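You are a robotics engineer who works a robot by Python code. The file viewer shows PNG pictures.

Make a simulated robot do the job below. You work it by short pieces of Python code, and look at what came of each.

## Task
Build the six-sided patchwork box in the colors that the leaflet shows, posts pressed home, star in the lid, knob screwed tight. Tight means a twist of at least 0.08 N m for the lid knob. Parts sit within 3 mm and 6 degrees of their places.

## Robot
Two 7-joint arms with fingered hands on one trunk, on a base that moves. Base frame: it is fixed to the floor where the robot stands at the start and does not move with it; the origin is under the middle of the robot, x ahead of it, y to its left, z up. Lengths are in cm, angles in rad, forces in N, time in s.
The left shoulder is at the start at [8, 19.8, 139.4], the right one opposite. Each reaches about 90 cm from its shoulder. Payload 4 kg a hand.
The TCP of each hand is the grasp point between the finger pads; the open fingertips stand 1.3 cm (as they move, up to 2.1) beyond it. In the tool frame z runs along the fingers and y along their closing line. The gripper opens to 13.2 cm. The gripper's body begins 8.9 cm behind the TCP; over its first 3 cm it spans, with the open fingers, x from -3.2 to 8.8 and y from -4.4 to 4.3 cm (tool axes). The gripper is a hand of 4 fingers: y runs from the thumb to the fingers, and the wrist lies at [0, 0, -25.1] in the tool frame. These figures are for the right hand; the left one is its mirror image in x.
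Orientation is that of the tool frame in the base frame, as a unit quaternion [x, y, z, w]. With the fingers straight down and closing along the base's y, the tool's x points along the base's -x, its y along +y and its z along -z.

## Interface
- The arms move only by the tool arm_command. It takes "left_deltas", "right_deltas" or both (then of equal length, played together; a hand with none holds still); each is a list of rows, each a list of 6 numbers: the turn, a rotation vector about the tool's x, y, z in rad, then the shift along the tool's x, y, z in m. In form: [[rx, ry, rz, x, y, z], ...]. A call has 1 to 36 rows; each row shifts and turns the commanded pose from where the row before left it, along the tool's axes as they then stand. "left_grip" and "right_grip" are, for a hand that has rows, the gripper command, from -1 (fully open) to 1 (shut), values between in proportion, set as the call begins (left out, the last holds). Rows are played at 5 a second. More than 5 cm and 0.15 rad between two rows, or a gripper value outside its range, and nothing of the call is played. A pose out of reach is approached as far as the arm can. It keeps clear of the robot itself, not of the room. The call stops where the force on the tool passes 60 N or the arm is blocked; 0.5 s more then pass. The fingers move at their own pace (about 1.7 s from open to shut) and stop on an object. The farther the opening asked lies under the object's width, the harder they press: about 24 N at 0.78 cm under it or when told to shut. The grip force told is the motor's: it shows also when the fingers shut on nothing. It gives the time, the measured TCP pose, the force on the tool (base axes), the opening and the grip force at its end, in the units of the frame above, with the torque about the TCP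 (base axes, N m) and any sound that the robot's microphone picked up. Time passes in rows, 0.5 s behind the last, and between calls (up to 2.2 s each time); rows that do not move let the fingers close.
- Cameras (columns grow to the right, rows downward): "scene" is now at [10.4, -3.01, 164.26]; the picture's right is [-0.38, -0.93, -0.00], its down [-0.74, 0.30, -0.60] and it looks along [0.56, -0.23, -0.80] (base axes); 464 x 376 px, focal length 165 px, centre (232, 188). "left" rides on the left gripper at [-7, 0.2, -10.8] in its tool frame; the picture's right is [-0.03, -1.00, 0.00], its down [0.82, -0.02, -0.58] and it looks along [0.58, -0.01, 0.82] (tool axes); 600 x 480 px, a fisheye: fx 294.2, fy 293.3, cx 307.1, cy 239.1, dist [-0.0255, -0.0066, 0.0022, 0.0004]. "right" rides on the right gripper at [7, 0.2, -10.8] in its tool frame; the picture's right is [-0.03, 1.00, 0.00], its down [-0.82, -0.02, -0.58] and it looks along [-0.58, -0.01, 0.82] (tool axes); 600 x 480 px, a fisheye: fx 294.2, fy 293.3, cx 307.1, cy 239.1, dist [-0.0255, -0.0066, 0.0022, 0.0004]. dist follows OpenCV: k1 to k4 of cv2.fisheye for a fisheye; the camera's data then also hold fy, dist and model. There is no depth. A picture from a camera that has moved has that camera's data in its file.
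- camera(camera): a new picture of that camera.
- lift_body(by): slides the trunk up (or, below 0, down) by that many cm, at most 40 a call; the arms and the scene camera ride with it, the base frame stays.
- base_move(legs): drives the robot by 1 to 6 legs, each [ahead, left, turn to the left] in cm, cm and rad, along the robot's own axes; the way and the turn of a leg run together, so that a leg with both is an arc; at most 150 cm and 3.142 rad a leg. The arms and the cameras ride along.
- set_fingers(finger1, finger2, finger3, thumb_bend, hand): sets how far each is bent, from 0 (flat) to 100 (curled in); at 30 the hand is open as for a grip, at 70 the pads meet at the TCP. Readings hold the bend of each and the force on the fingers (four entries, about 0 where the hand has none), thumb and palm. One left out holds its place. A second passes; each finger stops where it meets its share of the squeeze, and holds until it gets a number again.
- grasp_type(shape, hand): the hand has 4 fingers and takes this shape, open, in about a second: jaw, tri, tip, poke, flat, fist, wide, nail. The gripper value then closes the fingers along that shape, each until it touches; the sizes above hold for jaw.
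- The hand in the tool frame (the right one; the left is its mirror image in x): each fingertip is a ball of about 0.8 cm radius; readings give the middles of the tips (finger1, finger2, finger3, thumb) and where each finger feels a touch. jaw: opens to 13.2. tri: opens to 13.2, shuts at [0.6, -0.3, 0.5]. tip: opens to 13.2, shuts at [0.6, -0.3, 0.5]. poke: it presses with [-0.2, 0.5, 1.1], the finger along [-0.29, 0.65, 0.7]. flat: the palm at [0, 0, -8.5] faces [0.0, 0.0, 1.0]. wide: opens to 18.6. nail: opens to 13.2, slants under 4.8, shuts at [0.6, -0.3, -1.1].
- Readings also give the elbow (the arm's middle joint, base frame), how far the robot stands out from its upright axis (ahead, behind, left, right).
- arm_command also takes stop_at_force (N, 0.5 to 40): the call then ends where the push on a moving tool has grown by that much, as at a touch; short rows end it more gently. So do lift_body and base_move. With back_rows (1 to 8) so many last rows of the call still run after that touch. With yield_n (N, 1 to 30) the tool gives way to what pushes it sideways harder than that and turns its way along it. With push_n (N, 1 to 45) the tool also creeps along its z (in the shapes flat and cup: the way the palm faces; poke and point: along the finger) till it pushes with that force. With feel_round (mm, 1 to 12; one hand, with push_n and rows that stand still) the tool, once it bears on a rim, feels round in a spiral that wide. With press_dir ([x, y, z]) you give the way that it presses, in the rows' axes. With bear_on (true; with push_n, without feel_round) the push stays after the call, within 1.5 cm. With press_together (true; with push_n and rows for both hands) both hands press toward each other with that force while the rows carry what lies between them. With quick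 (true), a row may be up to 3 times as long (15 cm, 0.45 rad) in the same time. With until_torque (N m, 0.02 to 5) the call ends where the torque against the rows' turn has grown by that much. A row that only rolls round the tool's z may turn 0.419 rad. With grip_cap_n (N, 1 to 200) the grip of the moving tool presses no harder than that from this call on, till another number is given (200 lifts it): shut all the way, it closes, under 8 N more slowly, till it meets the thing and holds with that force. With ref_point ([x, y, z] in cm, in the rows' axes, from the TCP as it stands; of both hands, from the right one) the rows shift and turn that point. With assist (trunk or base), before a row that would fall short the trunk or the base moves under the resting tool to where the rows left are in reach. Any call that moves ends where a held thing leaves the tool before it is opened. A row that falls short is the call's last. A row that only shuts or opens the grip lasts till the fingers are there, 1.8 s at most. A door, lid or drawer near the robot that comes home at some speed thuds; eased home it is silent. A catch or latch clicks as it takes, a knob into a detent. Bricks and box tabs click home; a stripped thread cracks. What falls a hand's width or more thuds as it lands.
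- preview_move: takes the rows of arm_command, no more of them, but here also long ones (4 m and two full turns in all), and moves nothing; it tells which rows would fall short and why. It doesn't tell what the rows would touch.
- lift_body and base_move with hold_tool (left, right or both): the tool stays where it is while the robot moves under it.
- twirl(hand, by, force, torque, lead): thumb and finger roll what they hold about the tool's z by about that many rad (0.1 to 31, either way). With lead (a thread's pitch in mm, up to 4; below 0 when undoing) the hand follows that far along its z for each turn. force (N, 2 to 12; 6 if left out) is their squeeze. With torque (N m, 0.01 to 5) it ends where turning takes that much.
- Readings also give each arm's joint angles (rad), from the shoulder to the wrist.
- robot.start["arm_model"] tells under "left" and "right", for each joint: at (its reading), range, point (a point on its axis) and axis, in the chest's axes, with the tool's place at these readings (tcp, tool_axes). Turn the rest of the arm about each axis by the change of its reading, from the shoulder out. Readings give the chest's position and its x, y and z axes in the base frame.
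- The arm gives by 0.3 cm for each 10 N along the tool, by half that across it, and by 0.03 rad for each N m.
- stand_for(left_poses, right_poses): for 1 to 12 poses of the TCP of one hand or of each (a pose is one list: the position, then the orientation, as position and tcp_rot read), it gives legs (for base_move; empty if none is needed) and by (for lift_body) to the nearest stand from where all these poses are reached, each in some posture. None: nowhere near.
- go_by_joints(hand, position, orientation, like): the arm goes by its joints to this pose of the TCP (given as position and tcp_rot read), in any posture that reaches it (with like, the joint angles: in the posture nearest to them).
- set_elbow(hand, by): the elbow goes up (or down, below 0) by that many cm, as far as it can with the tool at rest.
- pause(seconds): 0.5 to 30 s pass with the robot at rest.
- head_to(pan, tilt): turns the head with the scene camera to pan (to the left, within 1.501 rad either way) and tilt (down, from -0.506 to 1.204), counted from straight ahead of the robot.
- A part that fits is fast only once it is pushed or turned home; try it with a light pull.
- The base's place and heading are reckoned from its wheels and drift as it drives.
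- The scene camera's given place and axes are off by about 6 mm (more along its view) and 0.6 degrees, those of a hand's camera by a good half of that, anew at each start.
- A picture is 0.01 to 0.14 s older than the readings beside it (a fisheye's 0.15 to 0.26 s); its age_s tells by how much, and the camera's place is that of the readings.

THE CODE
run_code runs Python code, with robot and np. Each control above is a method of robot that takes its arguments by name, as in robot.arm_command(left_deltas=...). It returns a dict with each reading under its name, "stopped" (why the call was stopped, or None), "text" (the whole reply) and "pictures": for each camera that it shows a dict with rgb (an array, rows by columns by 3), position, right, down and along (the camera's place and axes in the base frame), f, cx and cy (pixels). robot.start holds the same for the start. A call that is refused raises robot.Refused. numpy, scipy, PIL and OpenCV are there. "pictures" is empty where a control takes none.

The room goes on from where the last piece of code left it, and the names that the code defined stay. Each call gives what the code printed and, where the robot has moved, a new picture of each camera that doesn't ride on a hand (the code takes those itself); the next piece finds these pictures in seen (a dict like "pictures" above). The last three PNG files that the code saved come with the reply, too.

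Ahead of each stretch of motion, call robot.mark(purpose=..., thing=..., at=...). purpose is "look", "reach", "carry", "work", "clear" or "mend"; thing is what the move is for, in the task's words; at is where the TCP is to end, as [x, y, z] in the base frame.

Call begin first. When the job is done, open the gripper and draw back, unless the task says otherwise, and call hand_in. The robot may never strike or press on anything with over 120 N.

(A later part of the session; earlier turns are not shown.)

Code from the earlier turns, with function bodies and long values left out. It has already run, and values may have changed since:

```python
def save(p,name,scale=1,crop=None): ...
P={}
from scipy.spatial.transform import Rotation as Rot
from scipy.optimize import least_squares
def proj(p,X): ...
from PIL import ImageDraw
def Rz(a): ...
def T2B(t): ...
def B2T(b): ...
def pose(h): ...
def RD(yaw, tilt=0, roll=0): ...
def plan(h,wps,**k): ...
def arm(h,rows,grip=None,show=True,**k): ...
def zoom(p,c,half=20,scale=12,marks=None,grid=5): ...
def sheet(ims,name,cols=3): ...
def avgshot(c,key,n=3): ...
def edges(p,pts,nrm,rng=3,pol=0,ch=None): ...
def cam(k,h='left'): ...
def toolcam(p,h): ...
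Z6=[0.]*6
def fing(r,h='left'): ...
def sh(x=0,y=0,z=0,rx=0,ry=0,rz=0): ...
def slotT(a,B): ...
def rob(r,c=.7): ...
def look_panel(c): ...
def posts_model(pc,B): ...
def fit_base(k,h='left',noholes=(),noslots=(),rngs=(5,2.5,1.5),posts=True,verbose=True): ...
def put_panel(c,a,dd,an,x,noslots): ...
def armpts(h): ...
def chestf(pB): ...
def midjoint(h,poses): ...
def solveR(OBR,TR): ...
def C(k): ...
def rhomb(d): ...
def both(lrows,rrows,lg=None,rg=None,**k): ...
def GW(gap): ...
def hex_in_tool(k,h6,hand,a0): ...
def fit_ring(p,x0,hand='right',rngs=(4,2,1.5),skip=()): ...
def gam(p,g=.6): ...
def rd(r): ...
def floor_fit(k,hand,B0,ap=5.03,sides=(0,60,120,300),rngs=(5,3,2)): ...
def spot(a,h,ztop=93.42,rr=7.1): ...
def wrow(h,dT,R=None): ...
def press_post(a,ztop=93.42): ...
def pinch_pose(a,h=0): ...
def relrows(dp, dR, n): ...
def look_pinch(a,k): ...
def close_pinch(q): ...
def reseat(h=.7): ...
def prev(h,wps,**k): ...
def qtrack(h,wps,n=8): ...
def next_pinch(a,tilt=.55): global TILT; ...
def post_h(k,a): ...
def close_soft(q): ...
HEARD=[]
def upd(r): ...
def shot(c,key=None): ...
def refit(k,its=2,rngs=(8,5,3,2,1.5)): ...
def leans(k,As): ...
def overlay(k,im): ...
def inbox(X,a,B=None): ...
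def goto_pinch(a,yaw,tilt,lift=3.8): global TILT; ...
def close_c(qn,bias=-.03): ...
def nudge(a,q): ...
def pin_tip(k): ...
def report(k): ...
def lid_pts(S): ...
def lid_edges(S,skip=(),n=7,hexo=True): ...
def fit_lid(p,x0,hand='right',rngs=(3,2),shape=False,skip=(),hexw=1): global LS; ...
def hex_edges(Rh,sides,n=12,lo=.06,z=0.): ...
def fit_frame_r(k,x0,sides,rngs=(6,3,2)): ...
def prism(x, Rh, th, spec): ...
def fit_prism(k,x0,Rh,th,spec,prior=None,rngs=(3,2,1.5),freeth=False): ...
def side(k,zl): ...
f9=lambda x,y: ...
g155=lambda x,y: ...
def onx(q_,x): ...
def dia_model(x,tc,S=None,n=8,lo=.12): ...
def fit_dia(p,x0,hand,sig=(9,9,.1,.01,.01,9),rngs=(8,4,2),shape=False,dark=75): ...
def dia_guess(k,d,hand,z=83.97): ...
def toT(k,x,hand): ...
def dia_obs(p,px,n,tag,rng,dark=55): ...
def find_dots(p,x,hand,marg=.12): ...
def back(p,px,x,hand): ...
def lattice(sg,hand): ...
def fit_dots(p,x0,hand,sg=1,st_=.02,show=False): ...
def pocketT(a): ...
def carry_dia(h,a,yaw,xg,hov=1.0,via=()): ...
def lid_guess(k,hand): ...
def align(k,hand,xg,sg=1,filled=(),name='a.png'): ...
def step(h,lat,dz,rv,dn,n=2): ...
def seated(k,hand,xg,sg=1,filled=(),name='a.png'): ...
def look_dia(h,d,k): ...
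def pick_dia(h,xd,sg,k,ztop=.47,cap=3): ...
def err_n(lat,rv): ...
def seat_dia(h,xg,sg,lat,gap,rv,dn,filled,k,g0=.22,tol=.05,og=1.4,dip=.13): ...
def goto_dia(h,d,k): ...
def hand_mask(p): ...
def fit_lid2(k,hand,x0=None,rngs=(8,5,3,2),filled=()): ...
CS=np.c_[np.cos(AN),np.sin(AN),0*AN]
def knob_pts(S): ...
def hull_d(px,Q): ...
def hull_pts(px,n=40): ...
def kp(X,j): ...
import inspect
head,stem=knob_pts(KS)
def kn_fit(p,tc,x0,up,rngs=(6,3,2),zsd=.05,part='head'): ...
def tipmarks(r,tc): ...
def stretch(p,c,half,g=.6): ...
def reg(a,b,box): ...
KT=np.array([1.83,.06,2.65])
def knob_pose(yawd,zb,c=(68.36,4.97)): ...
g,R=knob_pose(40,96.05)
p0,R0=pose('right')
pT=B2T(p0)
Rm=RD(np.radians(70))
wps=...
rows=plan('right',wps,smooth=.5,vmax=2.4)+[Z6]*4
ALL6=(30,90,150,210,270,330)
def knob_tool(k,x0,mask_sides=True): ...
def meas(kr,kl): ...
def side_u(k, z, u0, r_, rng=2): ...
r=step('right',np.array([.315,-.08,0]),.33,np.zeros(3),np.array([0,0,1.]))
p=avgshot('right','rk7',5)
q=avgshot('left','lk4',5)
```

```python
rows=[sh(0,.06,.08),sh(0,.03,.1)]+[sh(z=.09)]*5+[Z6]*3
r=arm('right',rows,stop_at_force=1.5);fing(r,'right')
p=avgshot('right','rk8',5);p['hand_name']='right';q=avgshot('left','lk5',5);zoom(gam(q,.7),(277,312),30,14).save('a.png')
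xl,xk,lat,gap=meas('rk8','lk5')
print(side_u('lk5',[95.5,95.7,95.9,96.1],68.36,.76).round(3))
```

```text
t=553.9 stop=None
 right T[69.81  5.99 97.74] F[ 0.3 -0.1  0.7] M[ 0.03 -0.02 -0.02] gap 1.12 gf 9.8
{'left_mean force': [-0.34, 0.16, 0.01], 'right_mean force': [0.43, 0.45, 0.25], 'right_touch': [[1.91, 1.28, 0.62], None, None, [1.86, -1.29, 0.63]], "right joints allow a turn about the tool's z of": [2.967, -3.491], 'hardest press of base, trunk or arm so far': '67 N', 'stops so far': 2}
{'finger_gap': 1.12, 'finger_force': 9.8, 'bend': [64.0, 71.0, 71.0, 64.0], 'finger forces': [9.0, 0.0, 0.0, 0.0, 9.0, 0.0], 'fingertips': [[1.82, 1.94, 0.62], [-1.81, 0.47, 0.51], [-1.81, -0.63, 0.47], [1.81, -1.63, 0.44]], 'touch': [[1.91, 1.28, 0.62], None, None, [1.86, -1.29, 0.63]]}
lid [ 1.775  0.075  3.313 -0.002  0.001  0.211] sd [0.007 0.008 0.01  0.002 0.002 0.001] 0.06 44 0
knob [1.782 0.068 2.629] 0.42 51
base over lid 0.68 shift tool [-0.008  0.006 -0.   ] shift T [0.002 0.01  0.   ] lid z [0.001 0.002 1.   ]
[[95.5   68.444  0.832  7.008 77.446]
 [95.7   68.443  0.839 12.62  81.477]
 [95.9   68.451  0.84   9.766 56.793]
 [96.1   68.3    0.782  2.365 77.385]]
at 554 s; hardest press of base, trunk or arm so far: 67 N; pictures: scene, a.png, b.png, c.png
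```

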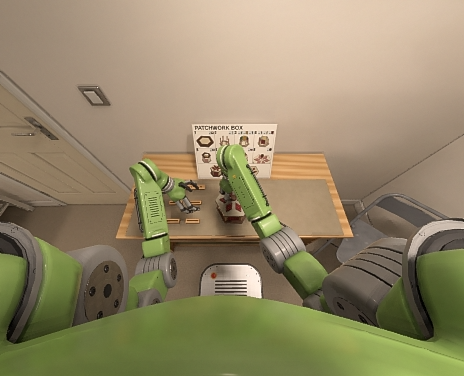

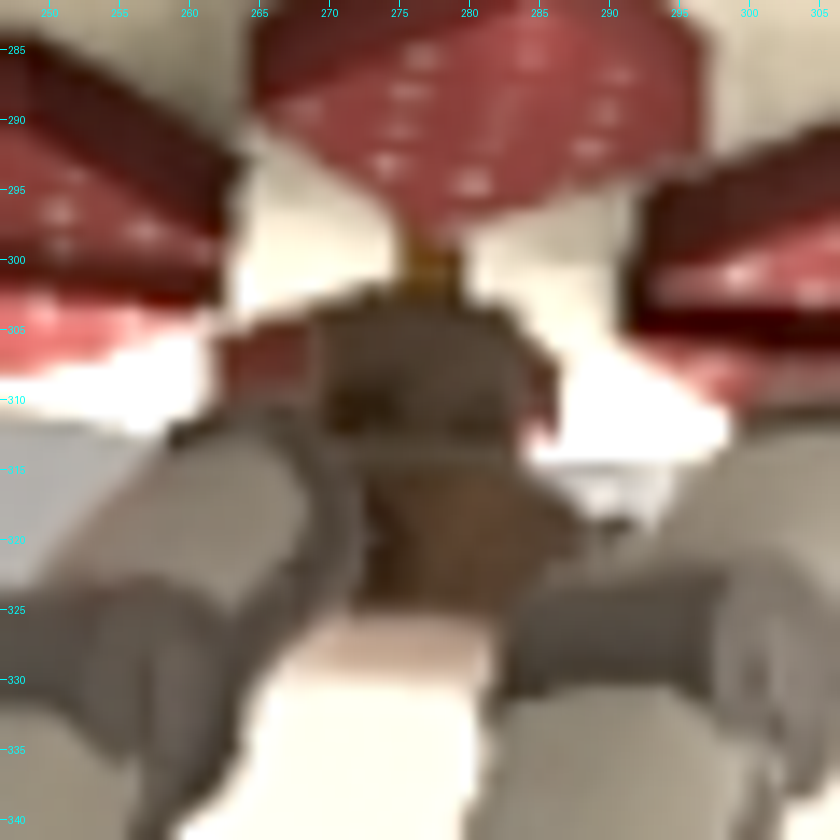

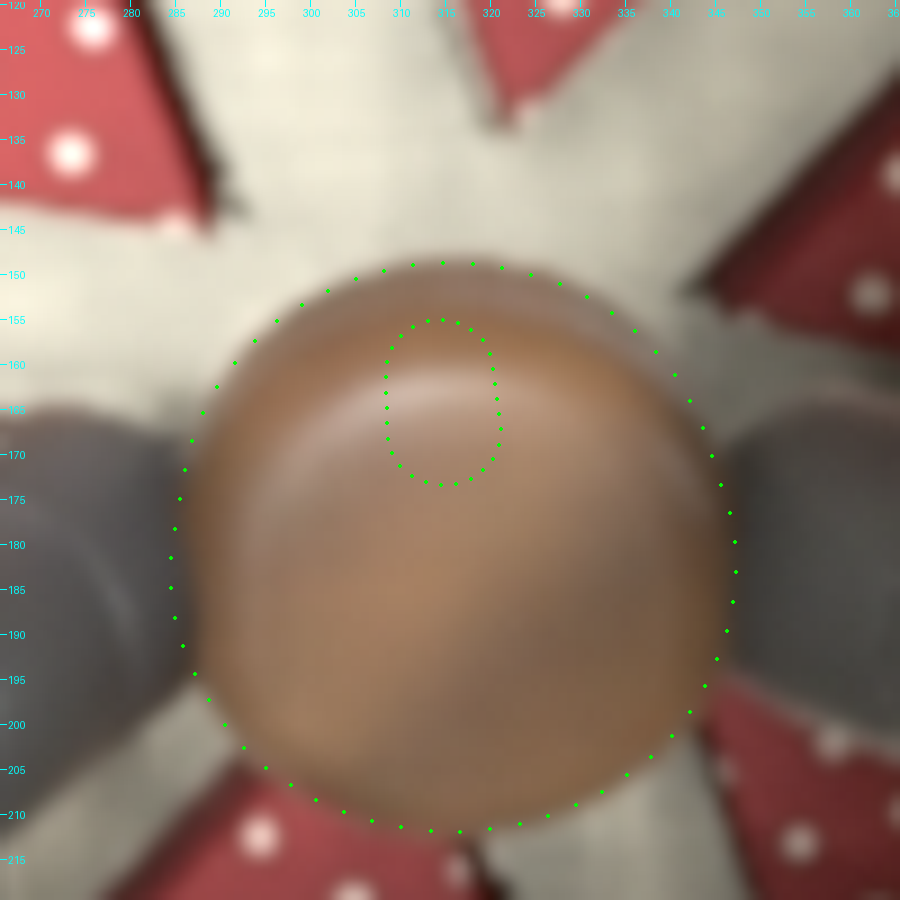

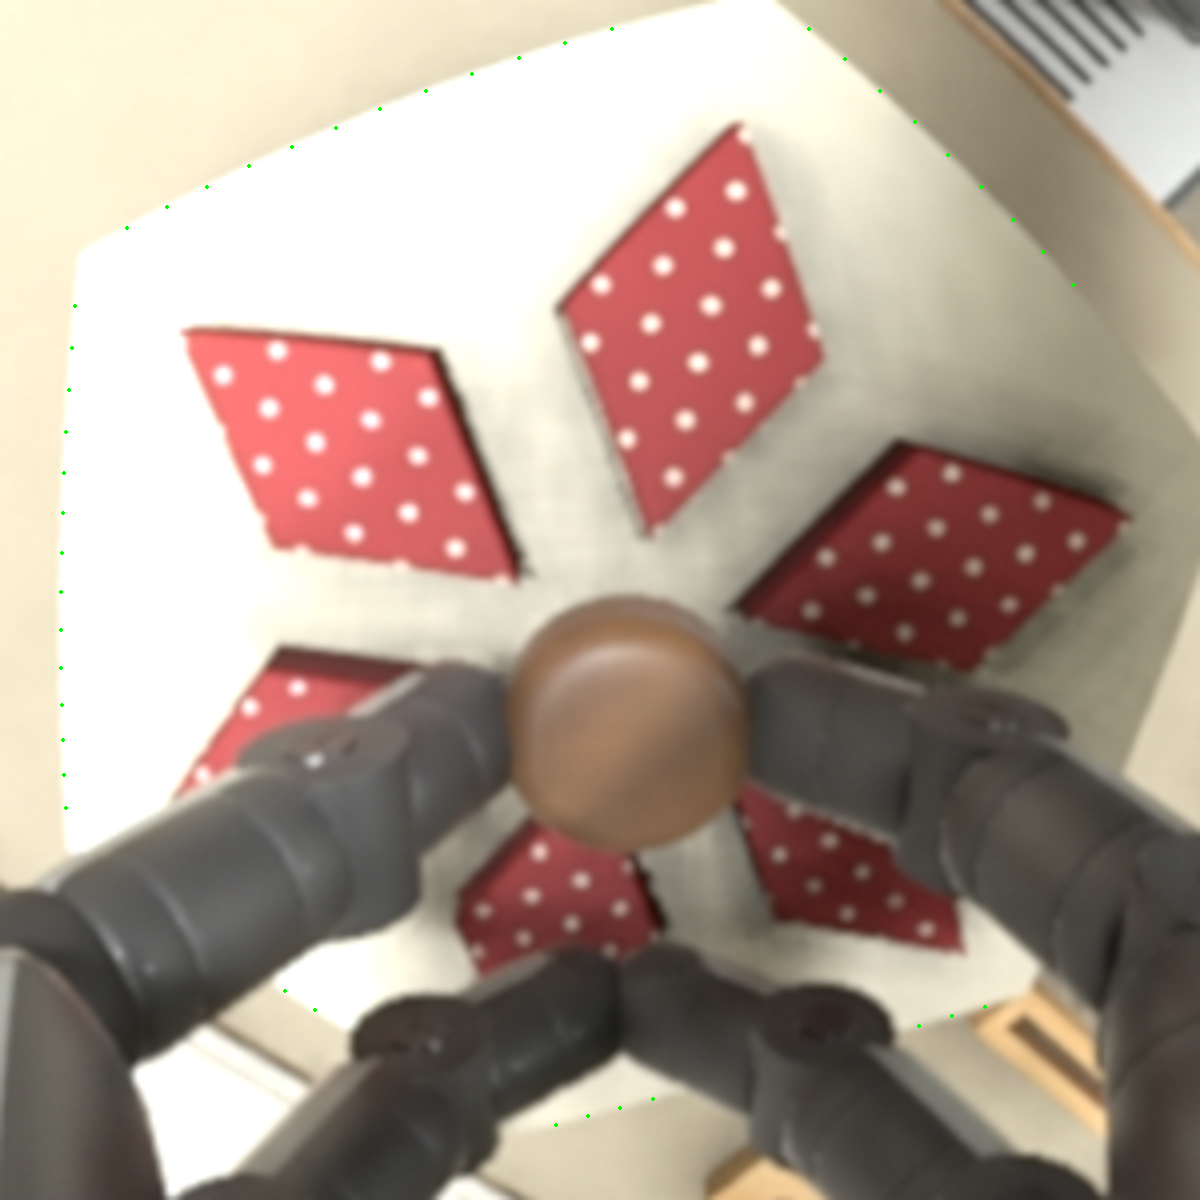

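```python
rows=[sh(z=.07)]*8+[Z6]*3
r=arm('right',rows,stop_at_force=1.3);fing(r,'right')
p=avgshot('right','rk9',5);p['hand_name']='right';q=avgshot('left','lk6',5);zoom(gam(q,.7),(277,308),30,14).save('a.png')
xl,xk,lat,gap=meas('rk9','lk6')
print(reg(P['lk5'],P['lk6'],(215,190,345,275)))
import os;os.remove('b.png');os.remove('c.png')
```

```text
t=555.5 stop=stopped in row 5 (right hand): the force on the tool changed by as much as was asked; the commanded pose now lies on the row's line, as far along as the tool got
 right T[69.78  6.05 97.29] F[ 1.5  0.4 -0.8] M[-0.01 -0.   -0.03] gap 1.12 gf 10.0
{'right_touch': [[1.94, 1.34, 0.58], None, None, [1.83, -1.18, 0.52]], "right joints allow a turn about the tool's z of": [2.967, -3.491], 'hardest press of base, trunk or arm so far': '67 N', 'stops so far': 2, 'stopped in row 5 (right hand)': "the force on the tool changed by as much as was asked; the commanded pose now lies on the row's line, as far along as the tool got"}
{'finger_gap': 1.12, 'finger_force': 10.0, 'bend': [64.0, 71.0, 71.0, 64.0], 'finger forces': [8.6, 0.0, 0.1, 0.1, 8.8, 0.1], 'fingertips': [[1.82, 1.94, 0.62], [-1.81, 0.47, 0.51], [-1.81, -0.63, 0.47], [1.81, -1.63, 0.44]], 'touch': [[1.94, 1.34, 0.58], None, None, [1.83, -1.18, 0.52]]}
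lid [ 1.793  0.093  2.975 -0.002  0.     0.216] sd [0.007 0.008 0.009 0.002 0.002 0.001] 0.04 44 0
knob [1.786 0.075 2.627] 0.35 51
base over lid 0.35 shift tool [ 0.008  0.018 -0.   ] shift T [-0.017  0.009  0.   ] lid z [-0.     0.002  1.   ]
(array([-0.27,  0.15], dtype=float32), 0.992)
at 555 s; hardest press of base, trunk or arm so far: 67 N; pictures: scene, a.png
```

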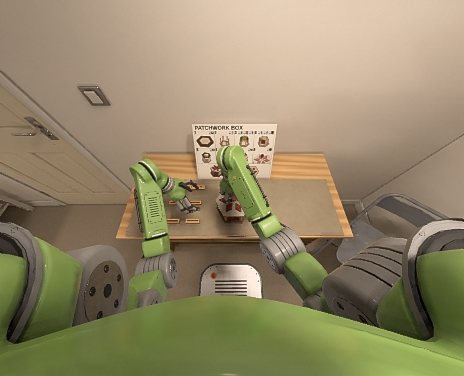

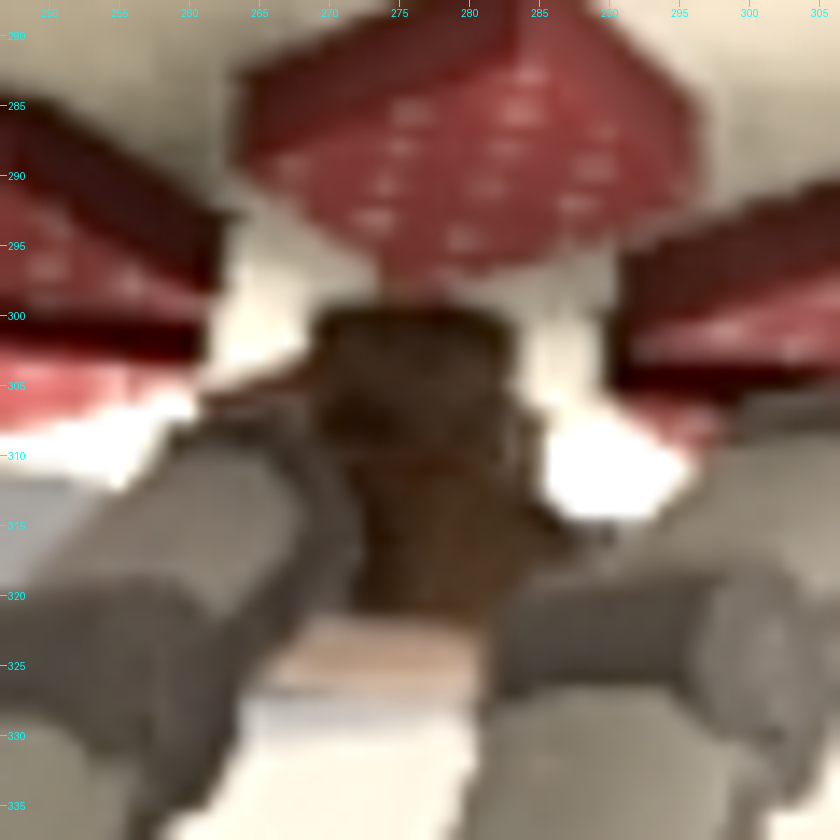

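```python
def mf(s=1.):
    r=upd(robot.pause(seconds=s));f=np.array(r['right_mean force']);R=pose('right')[1]
    print('meanF T',B2T(f).round(2),'tool',(R.T@f).round(2),'M tool',(R.T@np.array(r['right_torque'])).round(2),r['right_finger forces'],B2T(r['right_position']).round(2));return R.T@f
f=mf(1.5)
def boxshift(a,b):
    for nm,bx in dict(base=(225,150,355,185),panels=(232,190,335,245),frame=(205,240,350,262),lid=(200,272,262,300),lid2=(295,280,362,303)).items(): print(nm,reg(P[a],P[b],bx),end='; ')
    print()
boxshift('lk2','lk6')
```

```text
meanF T [ 0.8   0.82 -1.2 ] tool [-1.14  0.11  1.2 ] M tool [ 0.01 -0.02  0.03] [8.8, 0.0, 0.0, 0.0, 8.8, 0.0] [69.78  6.05 97.29]
base (array([-0.54,  0.34], dtype=float32), 0.953); panels (array([-0.14,  0.34], dtype=float32), 0.989); frame (array([-0.05,  0.78], dtype=float32), 0.902); lid (array([-0.23, -0.71], dtype=float32), 0.723); lid2 (array([-0.79, -0.21], dtype=float32), 0.861);
at 557 s; hardest press of base, trunk or arm so far: 67 N; pictures: scene
```

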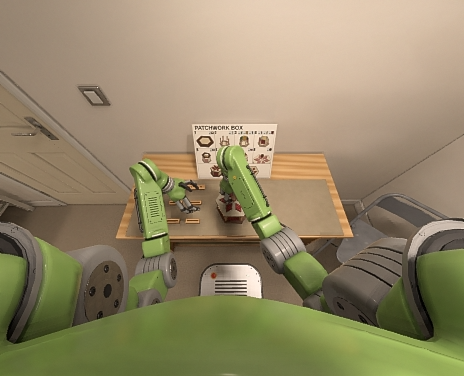

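```python
robot.mark(purpose='work',thing='knob',at=list(np.round(pose('right')[0]-[0,0,.35],2)))
r=arm('right',[sh(-.03,0,.05),sh(-.01,0,.04)]+[Z6]*6,show=False);R=pose('right')[1]
print((R.T@np.array(r['right_mean force'])).round(2),B2T(r['right_position']).round(2),r['stopped']);fing(r,'right')
p=avgshot('right','rk10',5);p['hand_name']='right';q=avgshot('left','lk7',5)
xl,xk,lat,gap=meas('rk10','lk7');os.remove('b.png');os.remove('c.png')
boxshift('lk6','lk7')
sheet([zoom(gam(P[k],.8),(280,270),85,4,grid=0) for k in('lk5','lk6','lk7')],'a.png',3)
```

```text
[-0.36  0.2  -0.94] [69.79  6.08 97.26] None
{'finger_gap': 1.12, 'finger_force': 10.0, 'bend': [64.0, 71.0, 71.0, 64.0], 'finger forces': [9.4, 0.0, 0.0, 0.0, 9.2, 0.0], 'fingertips': [[1.82, 1.94, 0.62], [-1.81, 0.47, 0.51], [-1.81, -0.63, 0.47], [1.81, -1.63, 0.44]], 'touch': [[1.86, 1.35, 0.65], None, None, [1.79, -1.24, 0.6]]}
lid [ 1.798  0.106  2.953 -0.001 -0.001  0.213] sd [0.007 0.008 0.009 0.002 0.002 0.001] 0.06 44 0
knob [1.778 0.073 2.631] 0.43 49
base over lid 0.32 shift tool [ 0.02   0.033 -0.   ] shift T [-0.037  0.012 -0.   ] lid z [-0.001  0.001  1.   ]
base (array([ 0.12, -0.07], dtype=float32), 0.997); panels (array([ 0.21, -0.07], dtype=float32), 0.996); frame (array([ 0.2 , -0.35], dtype=float32), 0.975); lid (array([ 0.03, -0.14], dtype=float32), 0.998); lid2 (array([ 0.06, -0.27], dtype=float32), 0.99);
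at 559 s; hardest press of base, trunk or arm so far: 67 N; pictures: scene
```

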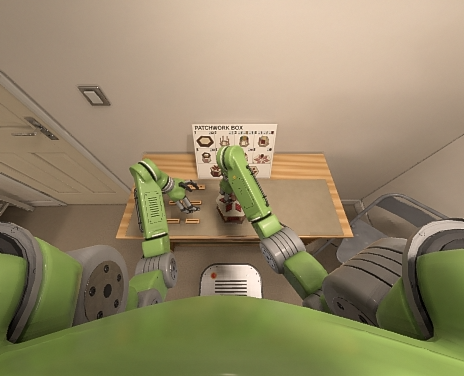

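```python
r=upd(robot.twirl(hand='right',by=1.5,force=5,torque=.13,lead=1.5));print(r['text'])
def chk(n):
    p=avgshot('right','rk%d'%n,5);p['hand_name']='right';q=avgshot('left','lk%d'%n,5)
    xl,sd,ml,px,bad=fit_lid2('rk%d'%n,'right',filled=ALL6);print('lid',xl.round(3),round(ml,2),len(px))
    sheet([zoom(gam(p,.8),(316,185),70,5,grid=10),zoom(gam(q,.7),(277,308),35,10)],'a.png',2);return xl
xl=chk(11);boxshift('lk7','lk11')
```

```text
>>> HEARD pop, pop, pop, pop, pop, pop
time_s: 562.6
left_position: [71.84, -4.66, 96.42]
left_tcp_rot: [-0.593, 0.773, -0.138, -0.179]
left_contact_force: [-0.4, -0.3, 0.1]
left_torque: [0.01, 0.0, 0.0]
left_finger_gap: 8.89
left_finger_force: 0.1
left_shape: tri
left_bend: [43.0, 43.0, 43.0, 44.0]
left_finger forces: [0.1, 0.0, 0.0, 0.0, 0.0, 0.0]
left_fingertips: [[-1.76, 5.2, 0.6], [1.76, 5.35, 0.6], [1.8, -5.3, 0.58], [-1.9, -5.24, 0.51]]
left_joint angles: [0.223, -0.295, 0.675, 1.614, 2.555, 2.628, -0.967]
left_elbow: [45.85, 11.14, 109.88]
right_position: [66.79, -20.95, 97.34]
right_tcp_rot: [0.024, 1.0, -0.001, -0.002]
right_contact_force: [-0.3, -0.7, 1.2]
right_torque: [0.01, 0.03, -0.01]
right_finger_gap: 1.24
right_finger_force: 5.1
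right_shape: tip
right_bend: [64.0, 71.0, 71.0, 64.0]
right_finger forces: [5.0, 0.1, 0.1, 0.0, 5.4, 0.0]
right_fingertips: [[1.86, 1.71, 0.51], [-1.81, 0.47, 0.51], [-1.81, -0.63, 0.47], [1.82, -1.75, 0.49]]
right_touch: [[1.93, 1.34, 0.66], -, -, [1.81, -1.3, 0.56]]
right_joint angles: [-0.483, -0.204, 1.018, 1.134, 2.124, 2.543, 0.686]
right_elbow: [36.95, -23.35, 114.54]
trunk travel left (down, up): [-81.0, 3.0]
robot x, y, heading: [25.81, -2.62, -0.399]
stands out: [50.3, 27.5, 33.0, 29.0]
chest position: [26.28, -3.07, 140.05]
chest axes: [[0.9209, -0.3898, -0.0017], [0.3898, 0.9209, -0.0005], [0.0018, -0.0002, 1.0]]
head pan, tilt: [0.0, 1.051]
heard: pop, pop, pop, pop, pop, pop
hardest press of base, trunk or arm so far: 67 N
stops so far: 2
fingers rolled: 0.367
strokes: 1
stopped: it has come off its thread and is still held
lid [ 1.78  -0.011  2.934  0.007 -0.003 -0.17 ] 0.08 44
base (array([-0.36, -0.1 ], dtype=float32), 0.989); panels (array([-2.1 , -0.43], dtype=float32), 0.893); frame (array([-1.86, -1.98], dtype=float32), 0.853); lid (array([-4.02, -0.37], dtype=float32), 0.972); lid2 (array([-2.48, -0.57], dtype=float32), 0.978);
at 563 s; hardest press of base, trunk or arm so far: 67 N; pictures: scene, a.png
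```

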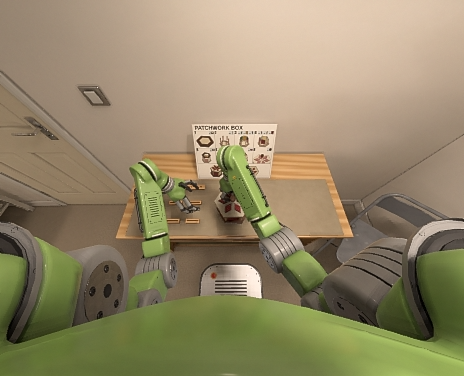

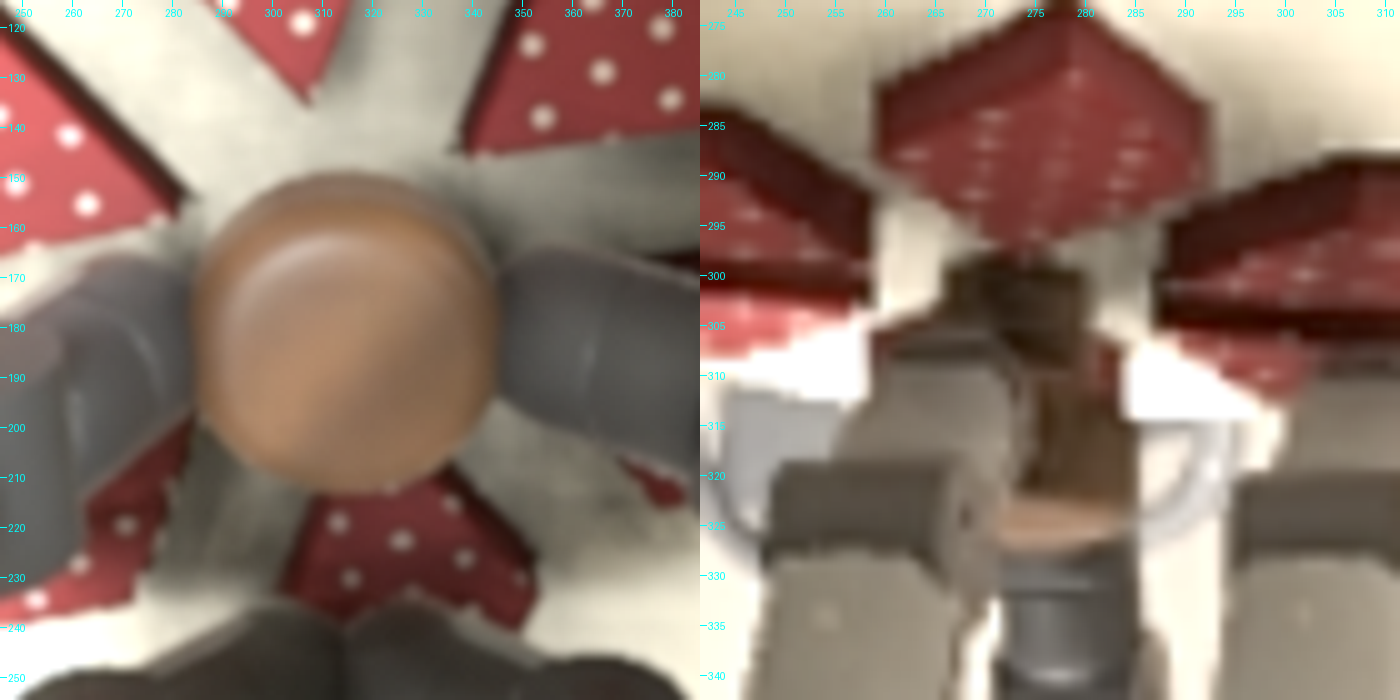

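```python
pr,Rr=pose('right');print(B2T(pr).round(2),'knob at',B2T(pr+Rr@np.array([1.79,0,2.63])).round(2))
sheet([zoom(gam(P[k],.8),(285,235),105,4,grid=0) for k in('lk7','lk11')],'a.png',2)
save(P['rk11'],'b.png',1.5)
s_=avgshot('scene','s_m2',4);zoom(s_,(232,203),35,12,grid=0).save('c.png')
print(HEARD)
```

```text
[69.74  6.02 97.34] knob at [68.05  5.41 94.72]
[(369.2, 'snap, pop'), (382.4, 'snap'), (390.9, 'pop'), (397.4, 'snap'), (562.6, 'pop, pop, pop, pop, pop, pop')]
at 563 s; hardest press of base, trunk or arm so far: 67 N; pictures: a.png, b.png, c.png
```

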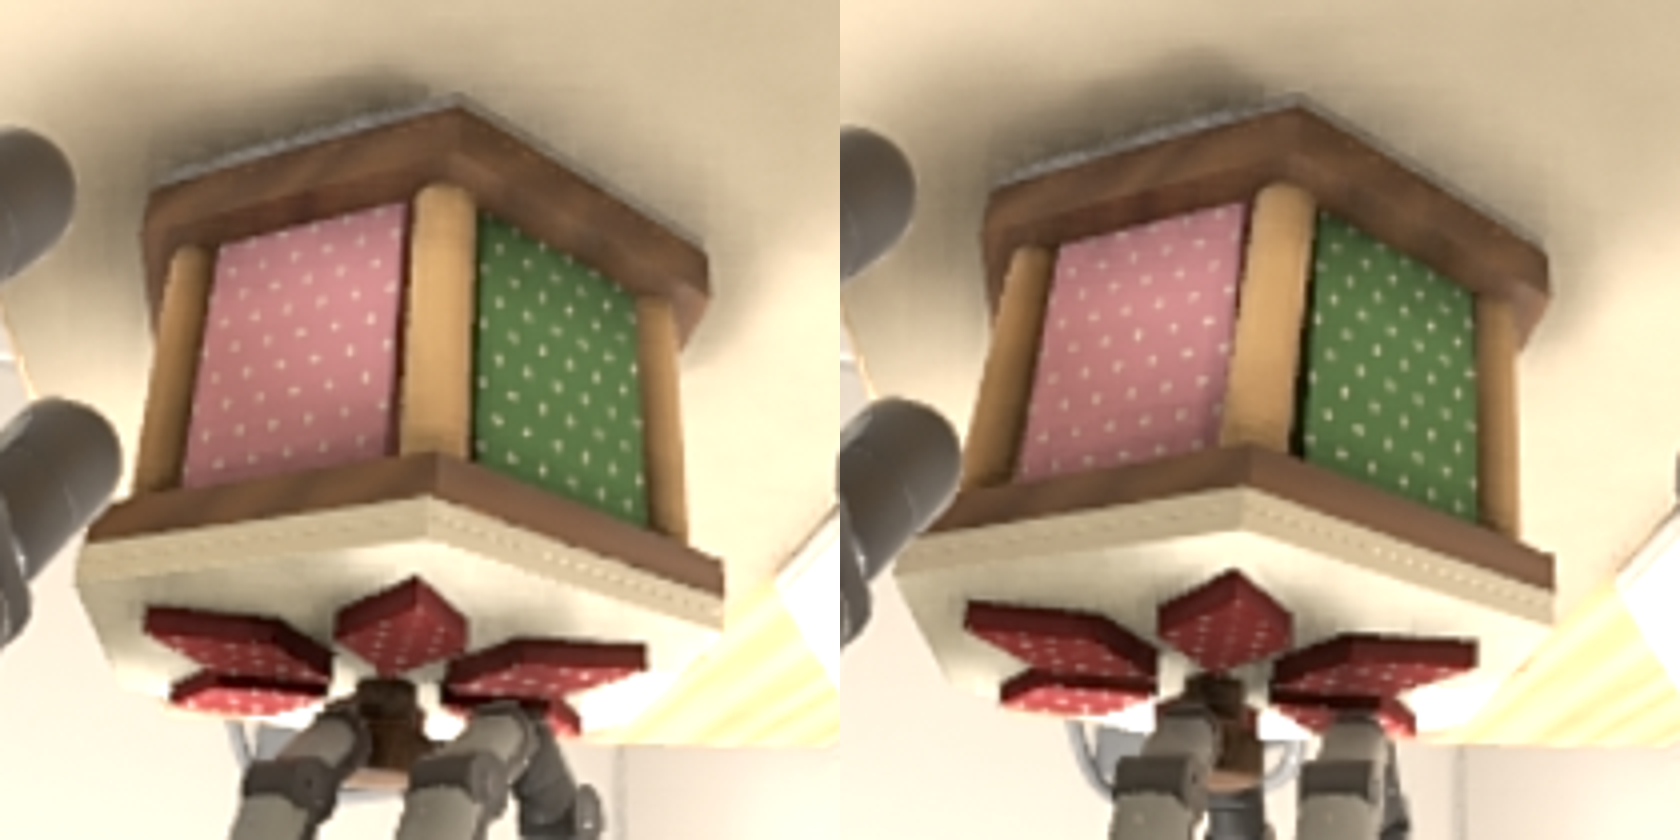

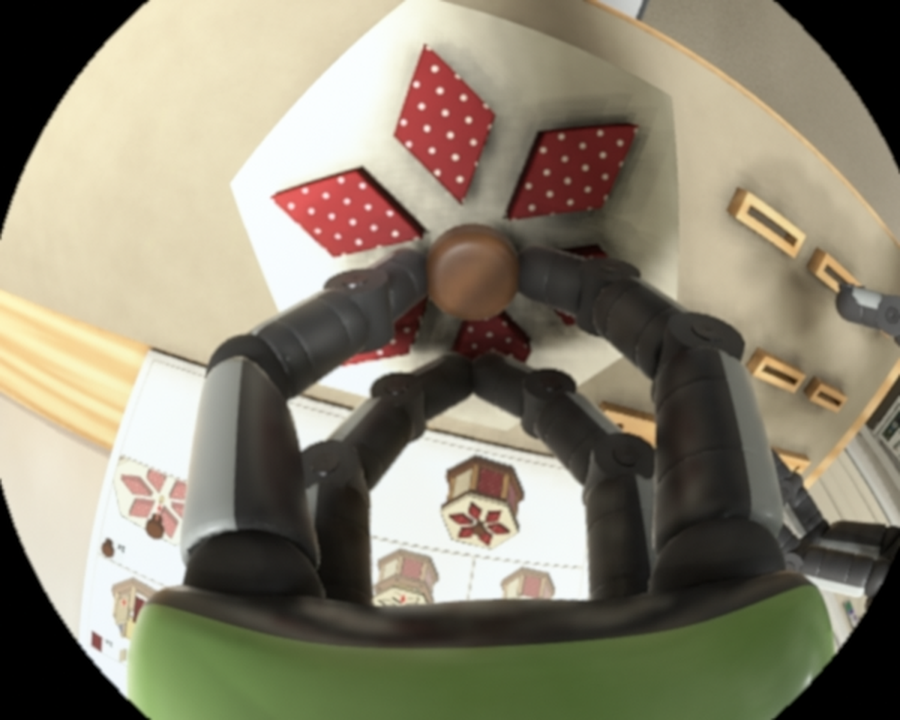

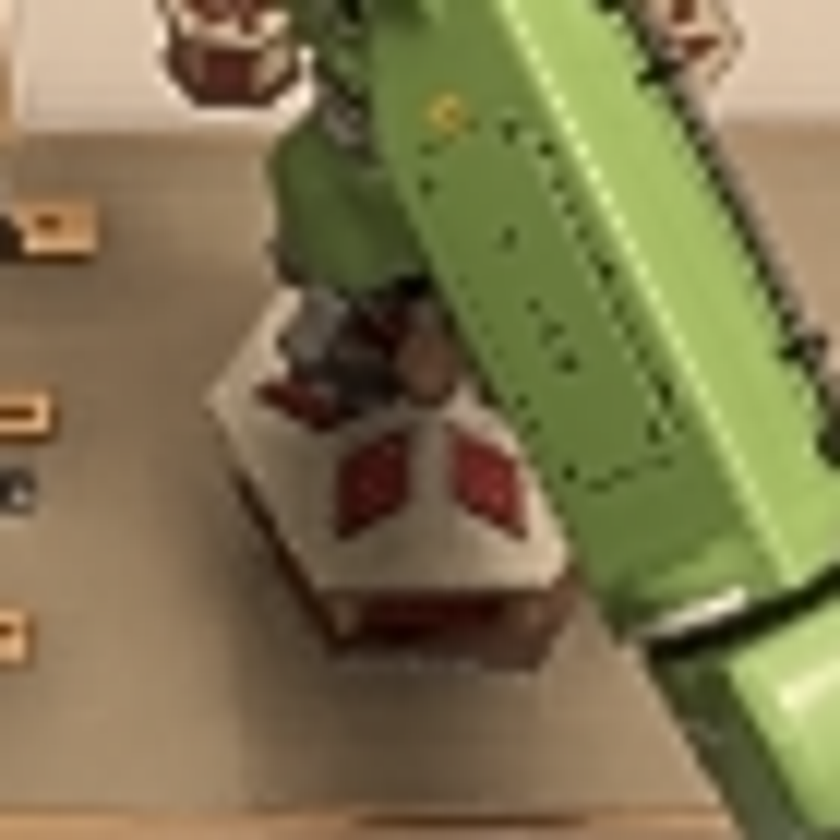

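```python
fs=[(v.__code__.co_filename,k) for k,v in globals().items() if inspect.isfunction(v) and not v.__code__.co_filename.startswith('/')]
from collections import OrderedDict
dd_=OrderedDict()
for fn,k in fs: dd_.setdefault(fn,[]).append(k)
for fn,v in dd_.items(): print(fn,v)
```

```text
code1 ['save']
code2 ['camR', 'ray', 'proj', 'onz', 'tri', 'sp']
code3 ['Rz', 'T2B', 'B2T', 'top']
code4 ['fk', 'ik', 'Rdown']
code129 ['upd', 'shot']
code5 ['brief']
code6 ['pose', 'RD', 'path', 'torows', 'plan', 'campred']
code8 ['arm']
code10 ['G']
code12 ['zoom', 'sheet', 'avgshot', 'sph_outline']
code13 ['edges', 'rays', 'fit_ball']
code14 ['darkc', 'withpose', 'corr', 'hexpt']
code18 ['solveL', 'intool']
code15 ['showres']
code16 ['cam']
code17 ['go', 'toolcam', 'pictool', 'circ', 'postT']
code20 ['fing']
code22 ['normals', 'fit_hole', 'base_holes', 'cyl_model']
code29 ['fit_post']
code23 ['sh']
code33 ['check', 'base_model', 'samp']
code159 ['onx', 'f9', 'g155']
code37 ['to_post', 'carry_post', 'fetch']
code38 ['grip_post']
code41 ['insert_post']
code56 ['fit_base', 'posts_model']
code156 ['side', 'prism', 'fit_prism']
code43 ['TT', 'OZ']
code44 ['to_panel']
code45 ['pan_model']
code49 ['fit_panel', 'rob', 'slot_in_tool']
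code47 ['implied', 'slotT', 'carry_rows']
code50 ['pan_state']
code53 ['look_panel']
code54 ['take_panel']
code60 ['put_panel']
code64 ['armpts']
code65 ['chestf', 'midjoint']
code73 ['solveR', 'C']
code74 ['rhomb']
code75 ['both', 'GW']
code76 ['hex_in_tool']
code80 ['fit_ring']
code83 ['gam']
code88 ['rd']
code91 ['spot', 'wrow']
code90 ['floor_fit']
code93 ['press_post']
code100 ['pinch_pose', 'look_pinch', 'relrows']
code101 ['close_pinch', 'reseat']
code112 ['next_pinch']
code108 ['prev']
code109 ['qtrack']
code119 ['post_h']
code127 ['close_soft']
code135 ['refit', 'leans', 'overlay']
code136 ['inbox']
code137 ['goto_pinch']
code138 ['close_c']
code140 ['nudge']
code216 ['meas', 'knob_tool', 'side_u']
code146 ['pin_tip', 'report']
code151 ['lid_pts', 'lid_edges', 'fit_lid']
code154 ['hex_edges', 'md', 'fit_frame_r']
code162 ['dia_model', 'fit_dia', 'dia_guess', 'toT']
code163 ['dia_obs']
code166 ['find_dots', 'back']
code167 ['lattice', 'fit_dots', 'pocketT', 'carry_dia']
code183 ['hand_mask']
code168 ['lid_guess', 'align', '_hm']
code189 ['fit_lid2']
code169 ['step']
code170 ['seated']
code182 ['goto_dia']
code174 ['look_dia']
code175 ['pick_dia']
code176 ['err_n']
code181 ['seat_dia']
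code197 ['knob_pts', 'hull_d', 'hull_pts', 'kp']
code200 ['kn_fit']
code204 ['tipmarks']
code205 ['stretch']
code208 ['reg']
code213 ['knob_pose']
code220 ['mf', 'boxshift']
code222 ['chk']
at 563 s; hardest press of base, trunk or arm so far: 67 N; pictures: none, as the robot has not moved
```

```python
import linecache
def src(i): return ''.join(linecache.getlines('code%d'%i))
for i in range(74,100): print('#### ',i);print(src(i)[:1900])
```

```text
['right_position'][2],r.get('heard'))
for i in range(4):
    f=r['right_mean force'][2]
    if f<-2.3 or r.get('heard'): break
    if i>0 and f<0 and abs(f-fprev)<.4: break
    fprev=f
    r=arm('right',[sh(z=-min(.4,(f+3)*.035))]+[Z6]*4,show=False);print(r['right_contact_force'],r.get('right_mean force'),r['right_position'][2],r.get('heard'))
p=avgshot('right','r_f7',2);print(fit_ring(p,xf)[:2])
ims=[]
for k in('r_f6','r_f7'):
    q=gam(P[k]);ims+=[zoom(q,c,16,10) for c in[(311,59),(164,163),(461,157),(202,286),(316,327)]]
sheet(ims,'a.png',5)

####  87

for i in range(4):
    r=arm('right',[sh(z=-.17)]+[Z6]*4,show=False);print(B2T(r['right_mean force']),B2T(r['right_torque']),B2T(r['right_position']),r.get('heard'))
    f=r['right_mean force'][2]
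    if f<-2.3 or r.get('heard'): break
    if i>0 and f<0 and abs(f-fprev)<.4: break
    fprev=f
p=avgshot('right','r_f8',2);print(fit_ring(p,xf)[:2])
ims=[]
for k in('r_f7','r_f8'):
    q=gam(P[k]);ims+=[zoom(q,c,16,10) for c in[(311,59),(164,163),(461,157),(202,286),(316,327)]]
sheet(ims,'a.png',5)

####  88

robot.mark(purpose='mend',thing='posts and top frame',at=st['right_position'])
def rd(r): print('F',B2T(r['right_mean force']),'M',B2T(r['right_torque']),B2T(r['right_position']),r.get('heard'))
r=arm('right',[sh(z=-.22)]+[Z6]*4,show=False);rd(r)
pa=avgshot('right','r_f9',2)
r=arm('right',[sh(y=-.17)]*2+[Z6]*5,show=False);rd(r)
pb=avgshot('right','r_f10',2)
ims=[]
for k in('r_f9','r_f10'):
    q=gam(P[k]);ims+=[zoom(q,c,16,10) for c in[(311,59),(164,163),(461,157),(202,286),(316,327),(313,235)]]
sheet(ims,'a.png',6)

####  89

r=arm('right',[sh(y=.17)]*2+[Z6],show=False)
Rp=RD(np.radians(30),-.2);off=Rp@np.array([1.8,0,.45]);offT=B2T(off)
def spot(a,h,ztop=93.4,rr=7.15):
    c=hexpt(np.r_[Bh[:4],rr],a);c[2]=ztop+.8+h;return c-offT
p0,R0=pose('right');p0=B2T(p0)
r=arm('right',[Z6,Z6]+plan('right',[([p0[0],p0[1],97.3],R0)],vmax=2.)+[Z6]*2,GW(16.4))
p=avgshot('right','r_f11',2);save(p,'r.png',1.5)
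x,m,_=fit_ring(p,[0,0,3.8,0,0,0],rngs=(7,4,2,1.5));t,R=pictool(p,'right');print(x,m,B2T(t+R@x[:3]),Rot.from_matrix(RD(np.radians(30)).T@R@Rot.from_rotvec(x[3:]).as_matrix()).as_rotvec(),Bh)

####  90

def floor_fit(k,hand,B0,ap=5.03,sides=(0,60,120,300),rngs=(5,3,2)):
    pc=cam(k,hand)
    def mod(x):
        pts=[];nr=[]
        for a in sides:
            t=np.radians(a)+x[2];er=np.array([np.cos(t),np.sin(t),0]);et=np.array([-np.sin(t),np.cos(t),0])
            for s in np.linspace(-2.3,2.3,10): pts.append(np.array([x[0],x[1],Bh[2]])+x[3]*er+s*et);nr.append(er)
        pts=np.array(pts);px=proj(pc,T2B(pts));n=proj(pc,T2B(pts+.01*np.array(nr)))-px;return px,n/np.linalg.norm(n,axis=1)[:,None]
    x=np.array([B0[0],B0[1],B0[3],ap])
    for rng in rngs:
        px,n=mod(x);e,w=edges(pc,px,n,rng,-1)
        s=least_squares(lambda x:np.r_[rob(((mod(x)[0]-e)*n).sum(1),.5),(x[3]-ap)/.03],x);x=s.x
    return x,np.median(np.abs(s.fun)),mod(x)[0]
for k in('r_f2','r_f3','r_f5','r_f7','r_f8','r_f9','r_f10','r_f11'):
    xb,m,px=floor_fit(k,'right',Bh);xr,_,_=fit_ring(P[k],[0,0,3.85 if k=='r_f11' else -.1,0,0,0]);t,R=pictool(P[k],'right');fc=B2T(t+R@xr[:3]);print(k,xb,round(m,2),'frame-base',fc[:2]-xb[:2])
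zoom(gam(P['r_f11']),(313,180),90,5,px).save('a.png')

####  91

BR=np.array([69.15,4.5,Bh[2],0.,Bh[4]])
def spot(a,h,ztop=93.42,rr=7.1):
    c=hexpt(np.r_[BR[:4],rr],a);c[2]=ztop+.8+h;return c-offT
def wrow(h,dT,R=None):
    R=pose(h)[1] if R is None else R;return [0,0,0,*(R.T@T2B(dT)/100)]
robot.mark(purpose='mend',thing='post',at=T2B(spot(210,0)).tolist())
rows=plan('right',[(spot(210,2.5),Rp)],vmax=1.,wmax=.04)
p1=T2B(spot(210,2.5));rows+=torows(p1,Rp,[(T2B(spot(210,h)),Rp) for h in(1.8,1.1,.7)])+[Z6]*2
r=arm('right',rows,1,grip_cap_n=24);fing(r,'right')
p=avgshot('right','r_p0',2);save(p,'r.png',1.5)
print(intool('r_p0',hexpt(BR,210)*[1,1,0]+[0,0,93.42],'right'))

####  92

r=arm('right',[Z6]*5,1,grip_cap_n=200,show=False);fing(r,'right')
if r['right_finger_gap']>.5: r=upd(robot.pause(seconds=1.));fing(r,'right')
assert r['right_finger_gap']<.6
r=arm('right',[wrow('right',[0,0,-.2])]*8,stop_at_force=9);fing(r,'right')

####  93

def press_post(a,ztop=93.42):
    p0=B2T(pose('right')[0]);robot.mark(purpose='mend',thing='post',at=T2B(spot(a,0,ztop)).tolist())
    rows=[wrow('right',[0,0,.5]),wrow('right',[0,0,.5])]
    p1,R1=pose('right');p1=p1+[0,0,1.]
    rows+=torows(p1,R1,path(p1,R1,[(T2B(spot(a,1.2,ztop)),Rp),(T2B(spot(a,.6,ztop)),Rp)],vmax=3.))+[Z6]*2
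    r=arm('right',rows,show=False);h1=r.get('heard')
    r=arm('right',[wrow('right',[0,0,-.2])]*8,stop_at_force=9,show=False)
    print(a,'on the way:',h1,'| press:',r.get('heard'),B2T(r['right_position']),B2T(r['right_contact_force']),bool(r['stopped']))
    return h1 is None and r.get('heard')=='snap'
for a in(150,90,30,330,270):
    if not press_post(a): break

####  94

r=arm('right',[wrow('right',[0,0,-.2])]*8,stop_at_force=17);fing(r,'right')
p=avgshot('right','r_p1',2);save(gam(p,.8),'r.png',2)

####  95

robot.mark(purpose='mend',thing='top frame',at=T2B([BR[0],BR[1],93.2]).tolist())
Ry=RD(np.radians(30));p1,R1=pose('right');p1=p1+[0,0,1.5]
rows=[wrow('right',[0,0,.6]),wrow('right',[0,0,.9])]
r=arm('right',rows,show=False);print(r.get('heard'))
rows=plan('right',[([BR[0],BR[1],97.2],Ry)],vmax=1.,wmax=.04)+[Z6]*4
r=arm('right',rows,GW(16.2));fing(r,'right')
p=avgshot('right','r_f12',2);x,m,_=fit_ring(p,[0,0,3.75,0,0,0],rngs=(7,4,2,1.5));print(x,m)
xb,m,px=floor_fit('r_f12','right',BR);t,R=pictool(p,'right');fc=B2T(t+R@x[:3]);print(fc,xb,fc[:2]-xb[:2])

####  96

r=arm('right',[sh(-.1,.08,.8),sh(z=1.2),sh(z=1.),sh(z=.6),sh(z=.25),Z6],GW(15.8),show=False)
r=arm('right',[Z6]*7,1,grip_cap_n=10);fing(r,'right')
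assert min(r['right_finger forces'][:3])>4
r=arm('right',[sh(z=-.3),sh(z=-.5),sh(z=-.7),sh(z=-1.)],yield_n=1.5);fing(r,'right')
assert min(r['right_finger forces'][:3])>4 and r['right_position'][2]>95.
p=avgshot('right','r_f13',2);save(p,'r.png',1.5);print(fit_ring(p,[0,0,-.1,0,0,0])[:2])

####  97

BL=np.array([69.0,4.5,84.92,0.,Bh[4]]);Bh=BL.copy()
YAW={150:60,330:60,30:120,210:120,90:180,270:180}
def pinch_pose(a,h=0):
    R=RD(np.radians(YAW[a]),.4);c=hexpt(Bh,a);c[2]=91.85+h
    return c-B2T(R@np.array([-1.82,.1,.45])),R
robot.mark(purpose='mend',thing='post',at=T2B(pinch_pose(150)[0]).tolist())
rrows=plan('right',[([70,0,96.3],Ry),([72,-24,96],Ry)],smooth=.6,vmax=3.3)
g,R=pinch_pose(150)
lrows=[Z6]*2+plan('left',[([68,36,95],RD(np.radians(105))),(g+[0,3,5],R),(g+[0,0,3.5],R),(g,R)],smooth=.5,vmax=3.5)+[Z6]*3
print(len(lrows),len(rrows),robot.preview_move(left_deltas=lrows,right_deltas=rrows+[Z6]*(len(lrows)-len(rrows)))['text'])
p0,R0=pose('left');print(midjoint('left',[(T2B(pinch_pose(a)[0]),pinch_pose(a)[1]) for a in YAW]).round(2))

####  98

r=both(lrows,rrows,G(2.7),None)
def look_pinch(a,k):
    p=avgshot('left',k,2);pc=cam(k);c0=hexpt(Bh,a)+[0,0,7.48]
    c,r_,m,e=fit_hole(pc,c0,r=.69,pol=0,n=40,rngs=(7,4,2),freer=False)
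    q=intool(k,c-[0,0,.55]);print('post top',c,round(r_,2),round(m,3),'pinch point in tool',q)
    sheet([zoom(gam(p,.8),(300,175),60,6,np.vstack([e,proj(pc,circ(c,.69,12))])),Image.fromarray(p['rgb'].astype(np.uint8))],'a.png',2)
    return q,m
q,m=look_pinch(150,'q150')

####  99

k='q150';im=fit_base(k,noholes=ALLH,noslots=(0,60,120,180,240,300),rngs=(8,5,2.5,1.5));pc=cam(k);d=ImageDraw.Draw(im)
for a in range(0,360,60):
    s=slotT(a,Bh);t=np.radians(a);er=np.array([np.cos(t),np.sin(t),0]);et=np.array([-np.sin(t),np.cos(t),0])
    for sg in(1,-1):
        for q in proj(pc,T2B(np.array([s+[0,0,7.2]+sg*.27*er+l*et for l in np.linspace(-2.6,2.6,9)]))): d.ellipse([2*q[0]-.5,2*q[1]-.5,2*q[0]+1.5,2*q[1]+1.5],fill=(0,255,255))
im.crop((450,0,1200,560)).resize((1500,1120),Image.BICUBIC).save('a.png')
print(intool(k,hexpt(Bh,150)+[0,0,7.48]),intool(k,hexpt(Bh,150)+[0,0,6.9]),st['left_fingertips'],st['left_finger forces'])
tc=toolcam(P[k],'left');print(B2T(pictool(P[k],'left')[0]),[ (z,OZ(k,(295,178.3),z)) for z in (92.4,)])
at 563 s; hardest press of base, trunk or arm so far: 67 N; pictures: none, as the robot has not moved
```

```python
KP=np.array([1.79,0.0,.6])
pr,Rr=pose('right');kn=B2T(pr+Rr@KP);dT=np.r_[np.array([68.38,4.95])-kn[:2],0];dt=Rr.T@T2B(dT);print(dT.round(2),dt.round(2))
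robot.mark(purpose='mend',thing='posts',at=list((pr+T2B(dT)).round(2)))
r=arm('right',[sh(*(dt*f)) for f in(.3,.4,.3)],grip=1,grip_cap_n=6,show=False);fing(r,'right')
def turn(steps,pitch=.15,ut=.09,**k):
    rows=[sh(z=a*pitch/(2*np.pi),rz=a) for a in steps];R0=pose('right')[1]
    if ut: k['until_torque']=ut
    r=arm('right',rows,show=False,ref_point=KP.tolist(),**k);R1=pose('right')[1];a=Rot.from_matrix(R0.T@R1).as_rotvec()[2]
    print('turned',round(a,2),'stop',r['stopped'],'knob',B2T(pose('right')[0]+R1@KP).round(2),'F',(R1.T@np.array(r['right_contact_force'])).round(1),'M',(R1.T@np.array(r['right_torque'])).round(2),r['right_finger forces'],r.get("right joints allow a turn about the tool's z of"));return r
pr,Rr=pose('right');robot.mark(purpose='work',thing='knob',at=list((pr+Rr@(KP-Rz(2.3)@KP)).round(2)))
r=turn([.1,.15]+[.2]*9+[.15,.1])
xl=chk(12)
```

```text
[ 0.33 -0.46  0.  ] [-0.15 -0.55  0.  ]
{'finger_gap': 1.22, 'finger_force': 5.6, 'bend': [63.0, 71.0, 71.0, 64.0], 'finger forces': [6.7, 0.0, 0.0, 0.1, 6.3, 0.0], 'fingertips': [[1.79, 1.96, 0.44], [-1.81, 0.47, 0.51], [-1.81, -0.63, 0.47], [1.82, -1.75, 0.49]], 'touch': [[1.94, 1.32, 0.61], None, None, [1.8, -1.17, 0.57]]}
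Traceback (most recent call last):
  File "code232", line 11, in <module>
    r=turn([.1,.15]+[.2]*9+[.15,.1])
  File "code232", line 8, in turn
    r=arm('right',rows,show=False,ref_point=KP.tolist(),**k);R1=pose('right')[1];a=Rot.from_matrix(R0.T@R1).as_rotvec()[2]
  File "code8", line 5, in arm
    r=upd(robot.arm_command(**a,**k))
          ~~~~~~~~~~~~~~~~~^^^^^^^^^
Refused: row 3 steps farther than a row can; nothing moved
at 564 s; hardest press of base, trunk or arm so far: 67 N; pictures: scene
```

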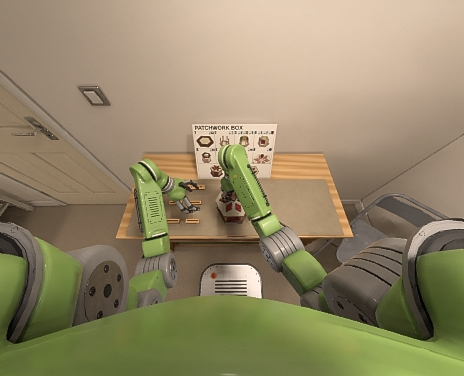

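```python
KP=np.array([1.8,0.07,.6])
r=turn([.07]+[.148]*15+[.07])
xl=chk(12)
```

```text
turned 2.36 stop None knob [68.26  4.97 96.83] F [ 0.8  0.  -1.5] M [-0.03  0.01 -0.03] [6.5, 0.0, 0.0, 0.0, 6.4, 0.1] [0.175, -6.283]
lid [ 1.788  0.12   2.904 -0.002 -0.007 -0.357] 0.09 52
at 568 s; hardest press of base, trunk or arm so far: 67 N; pictures: scene, a.png
```

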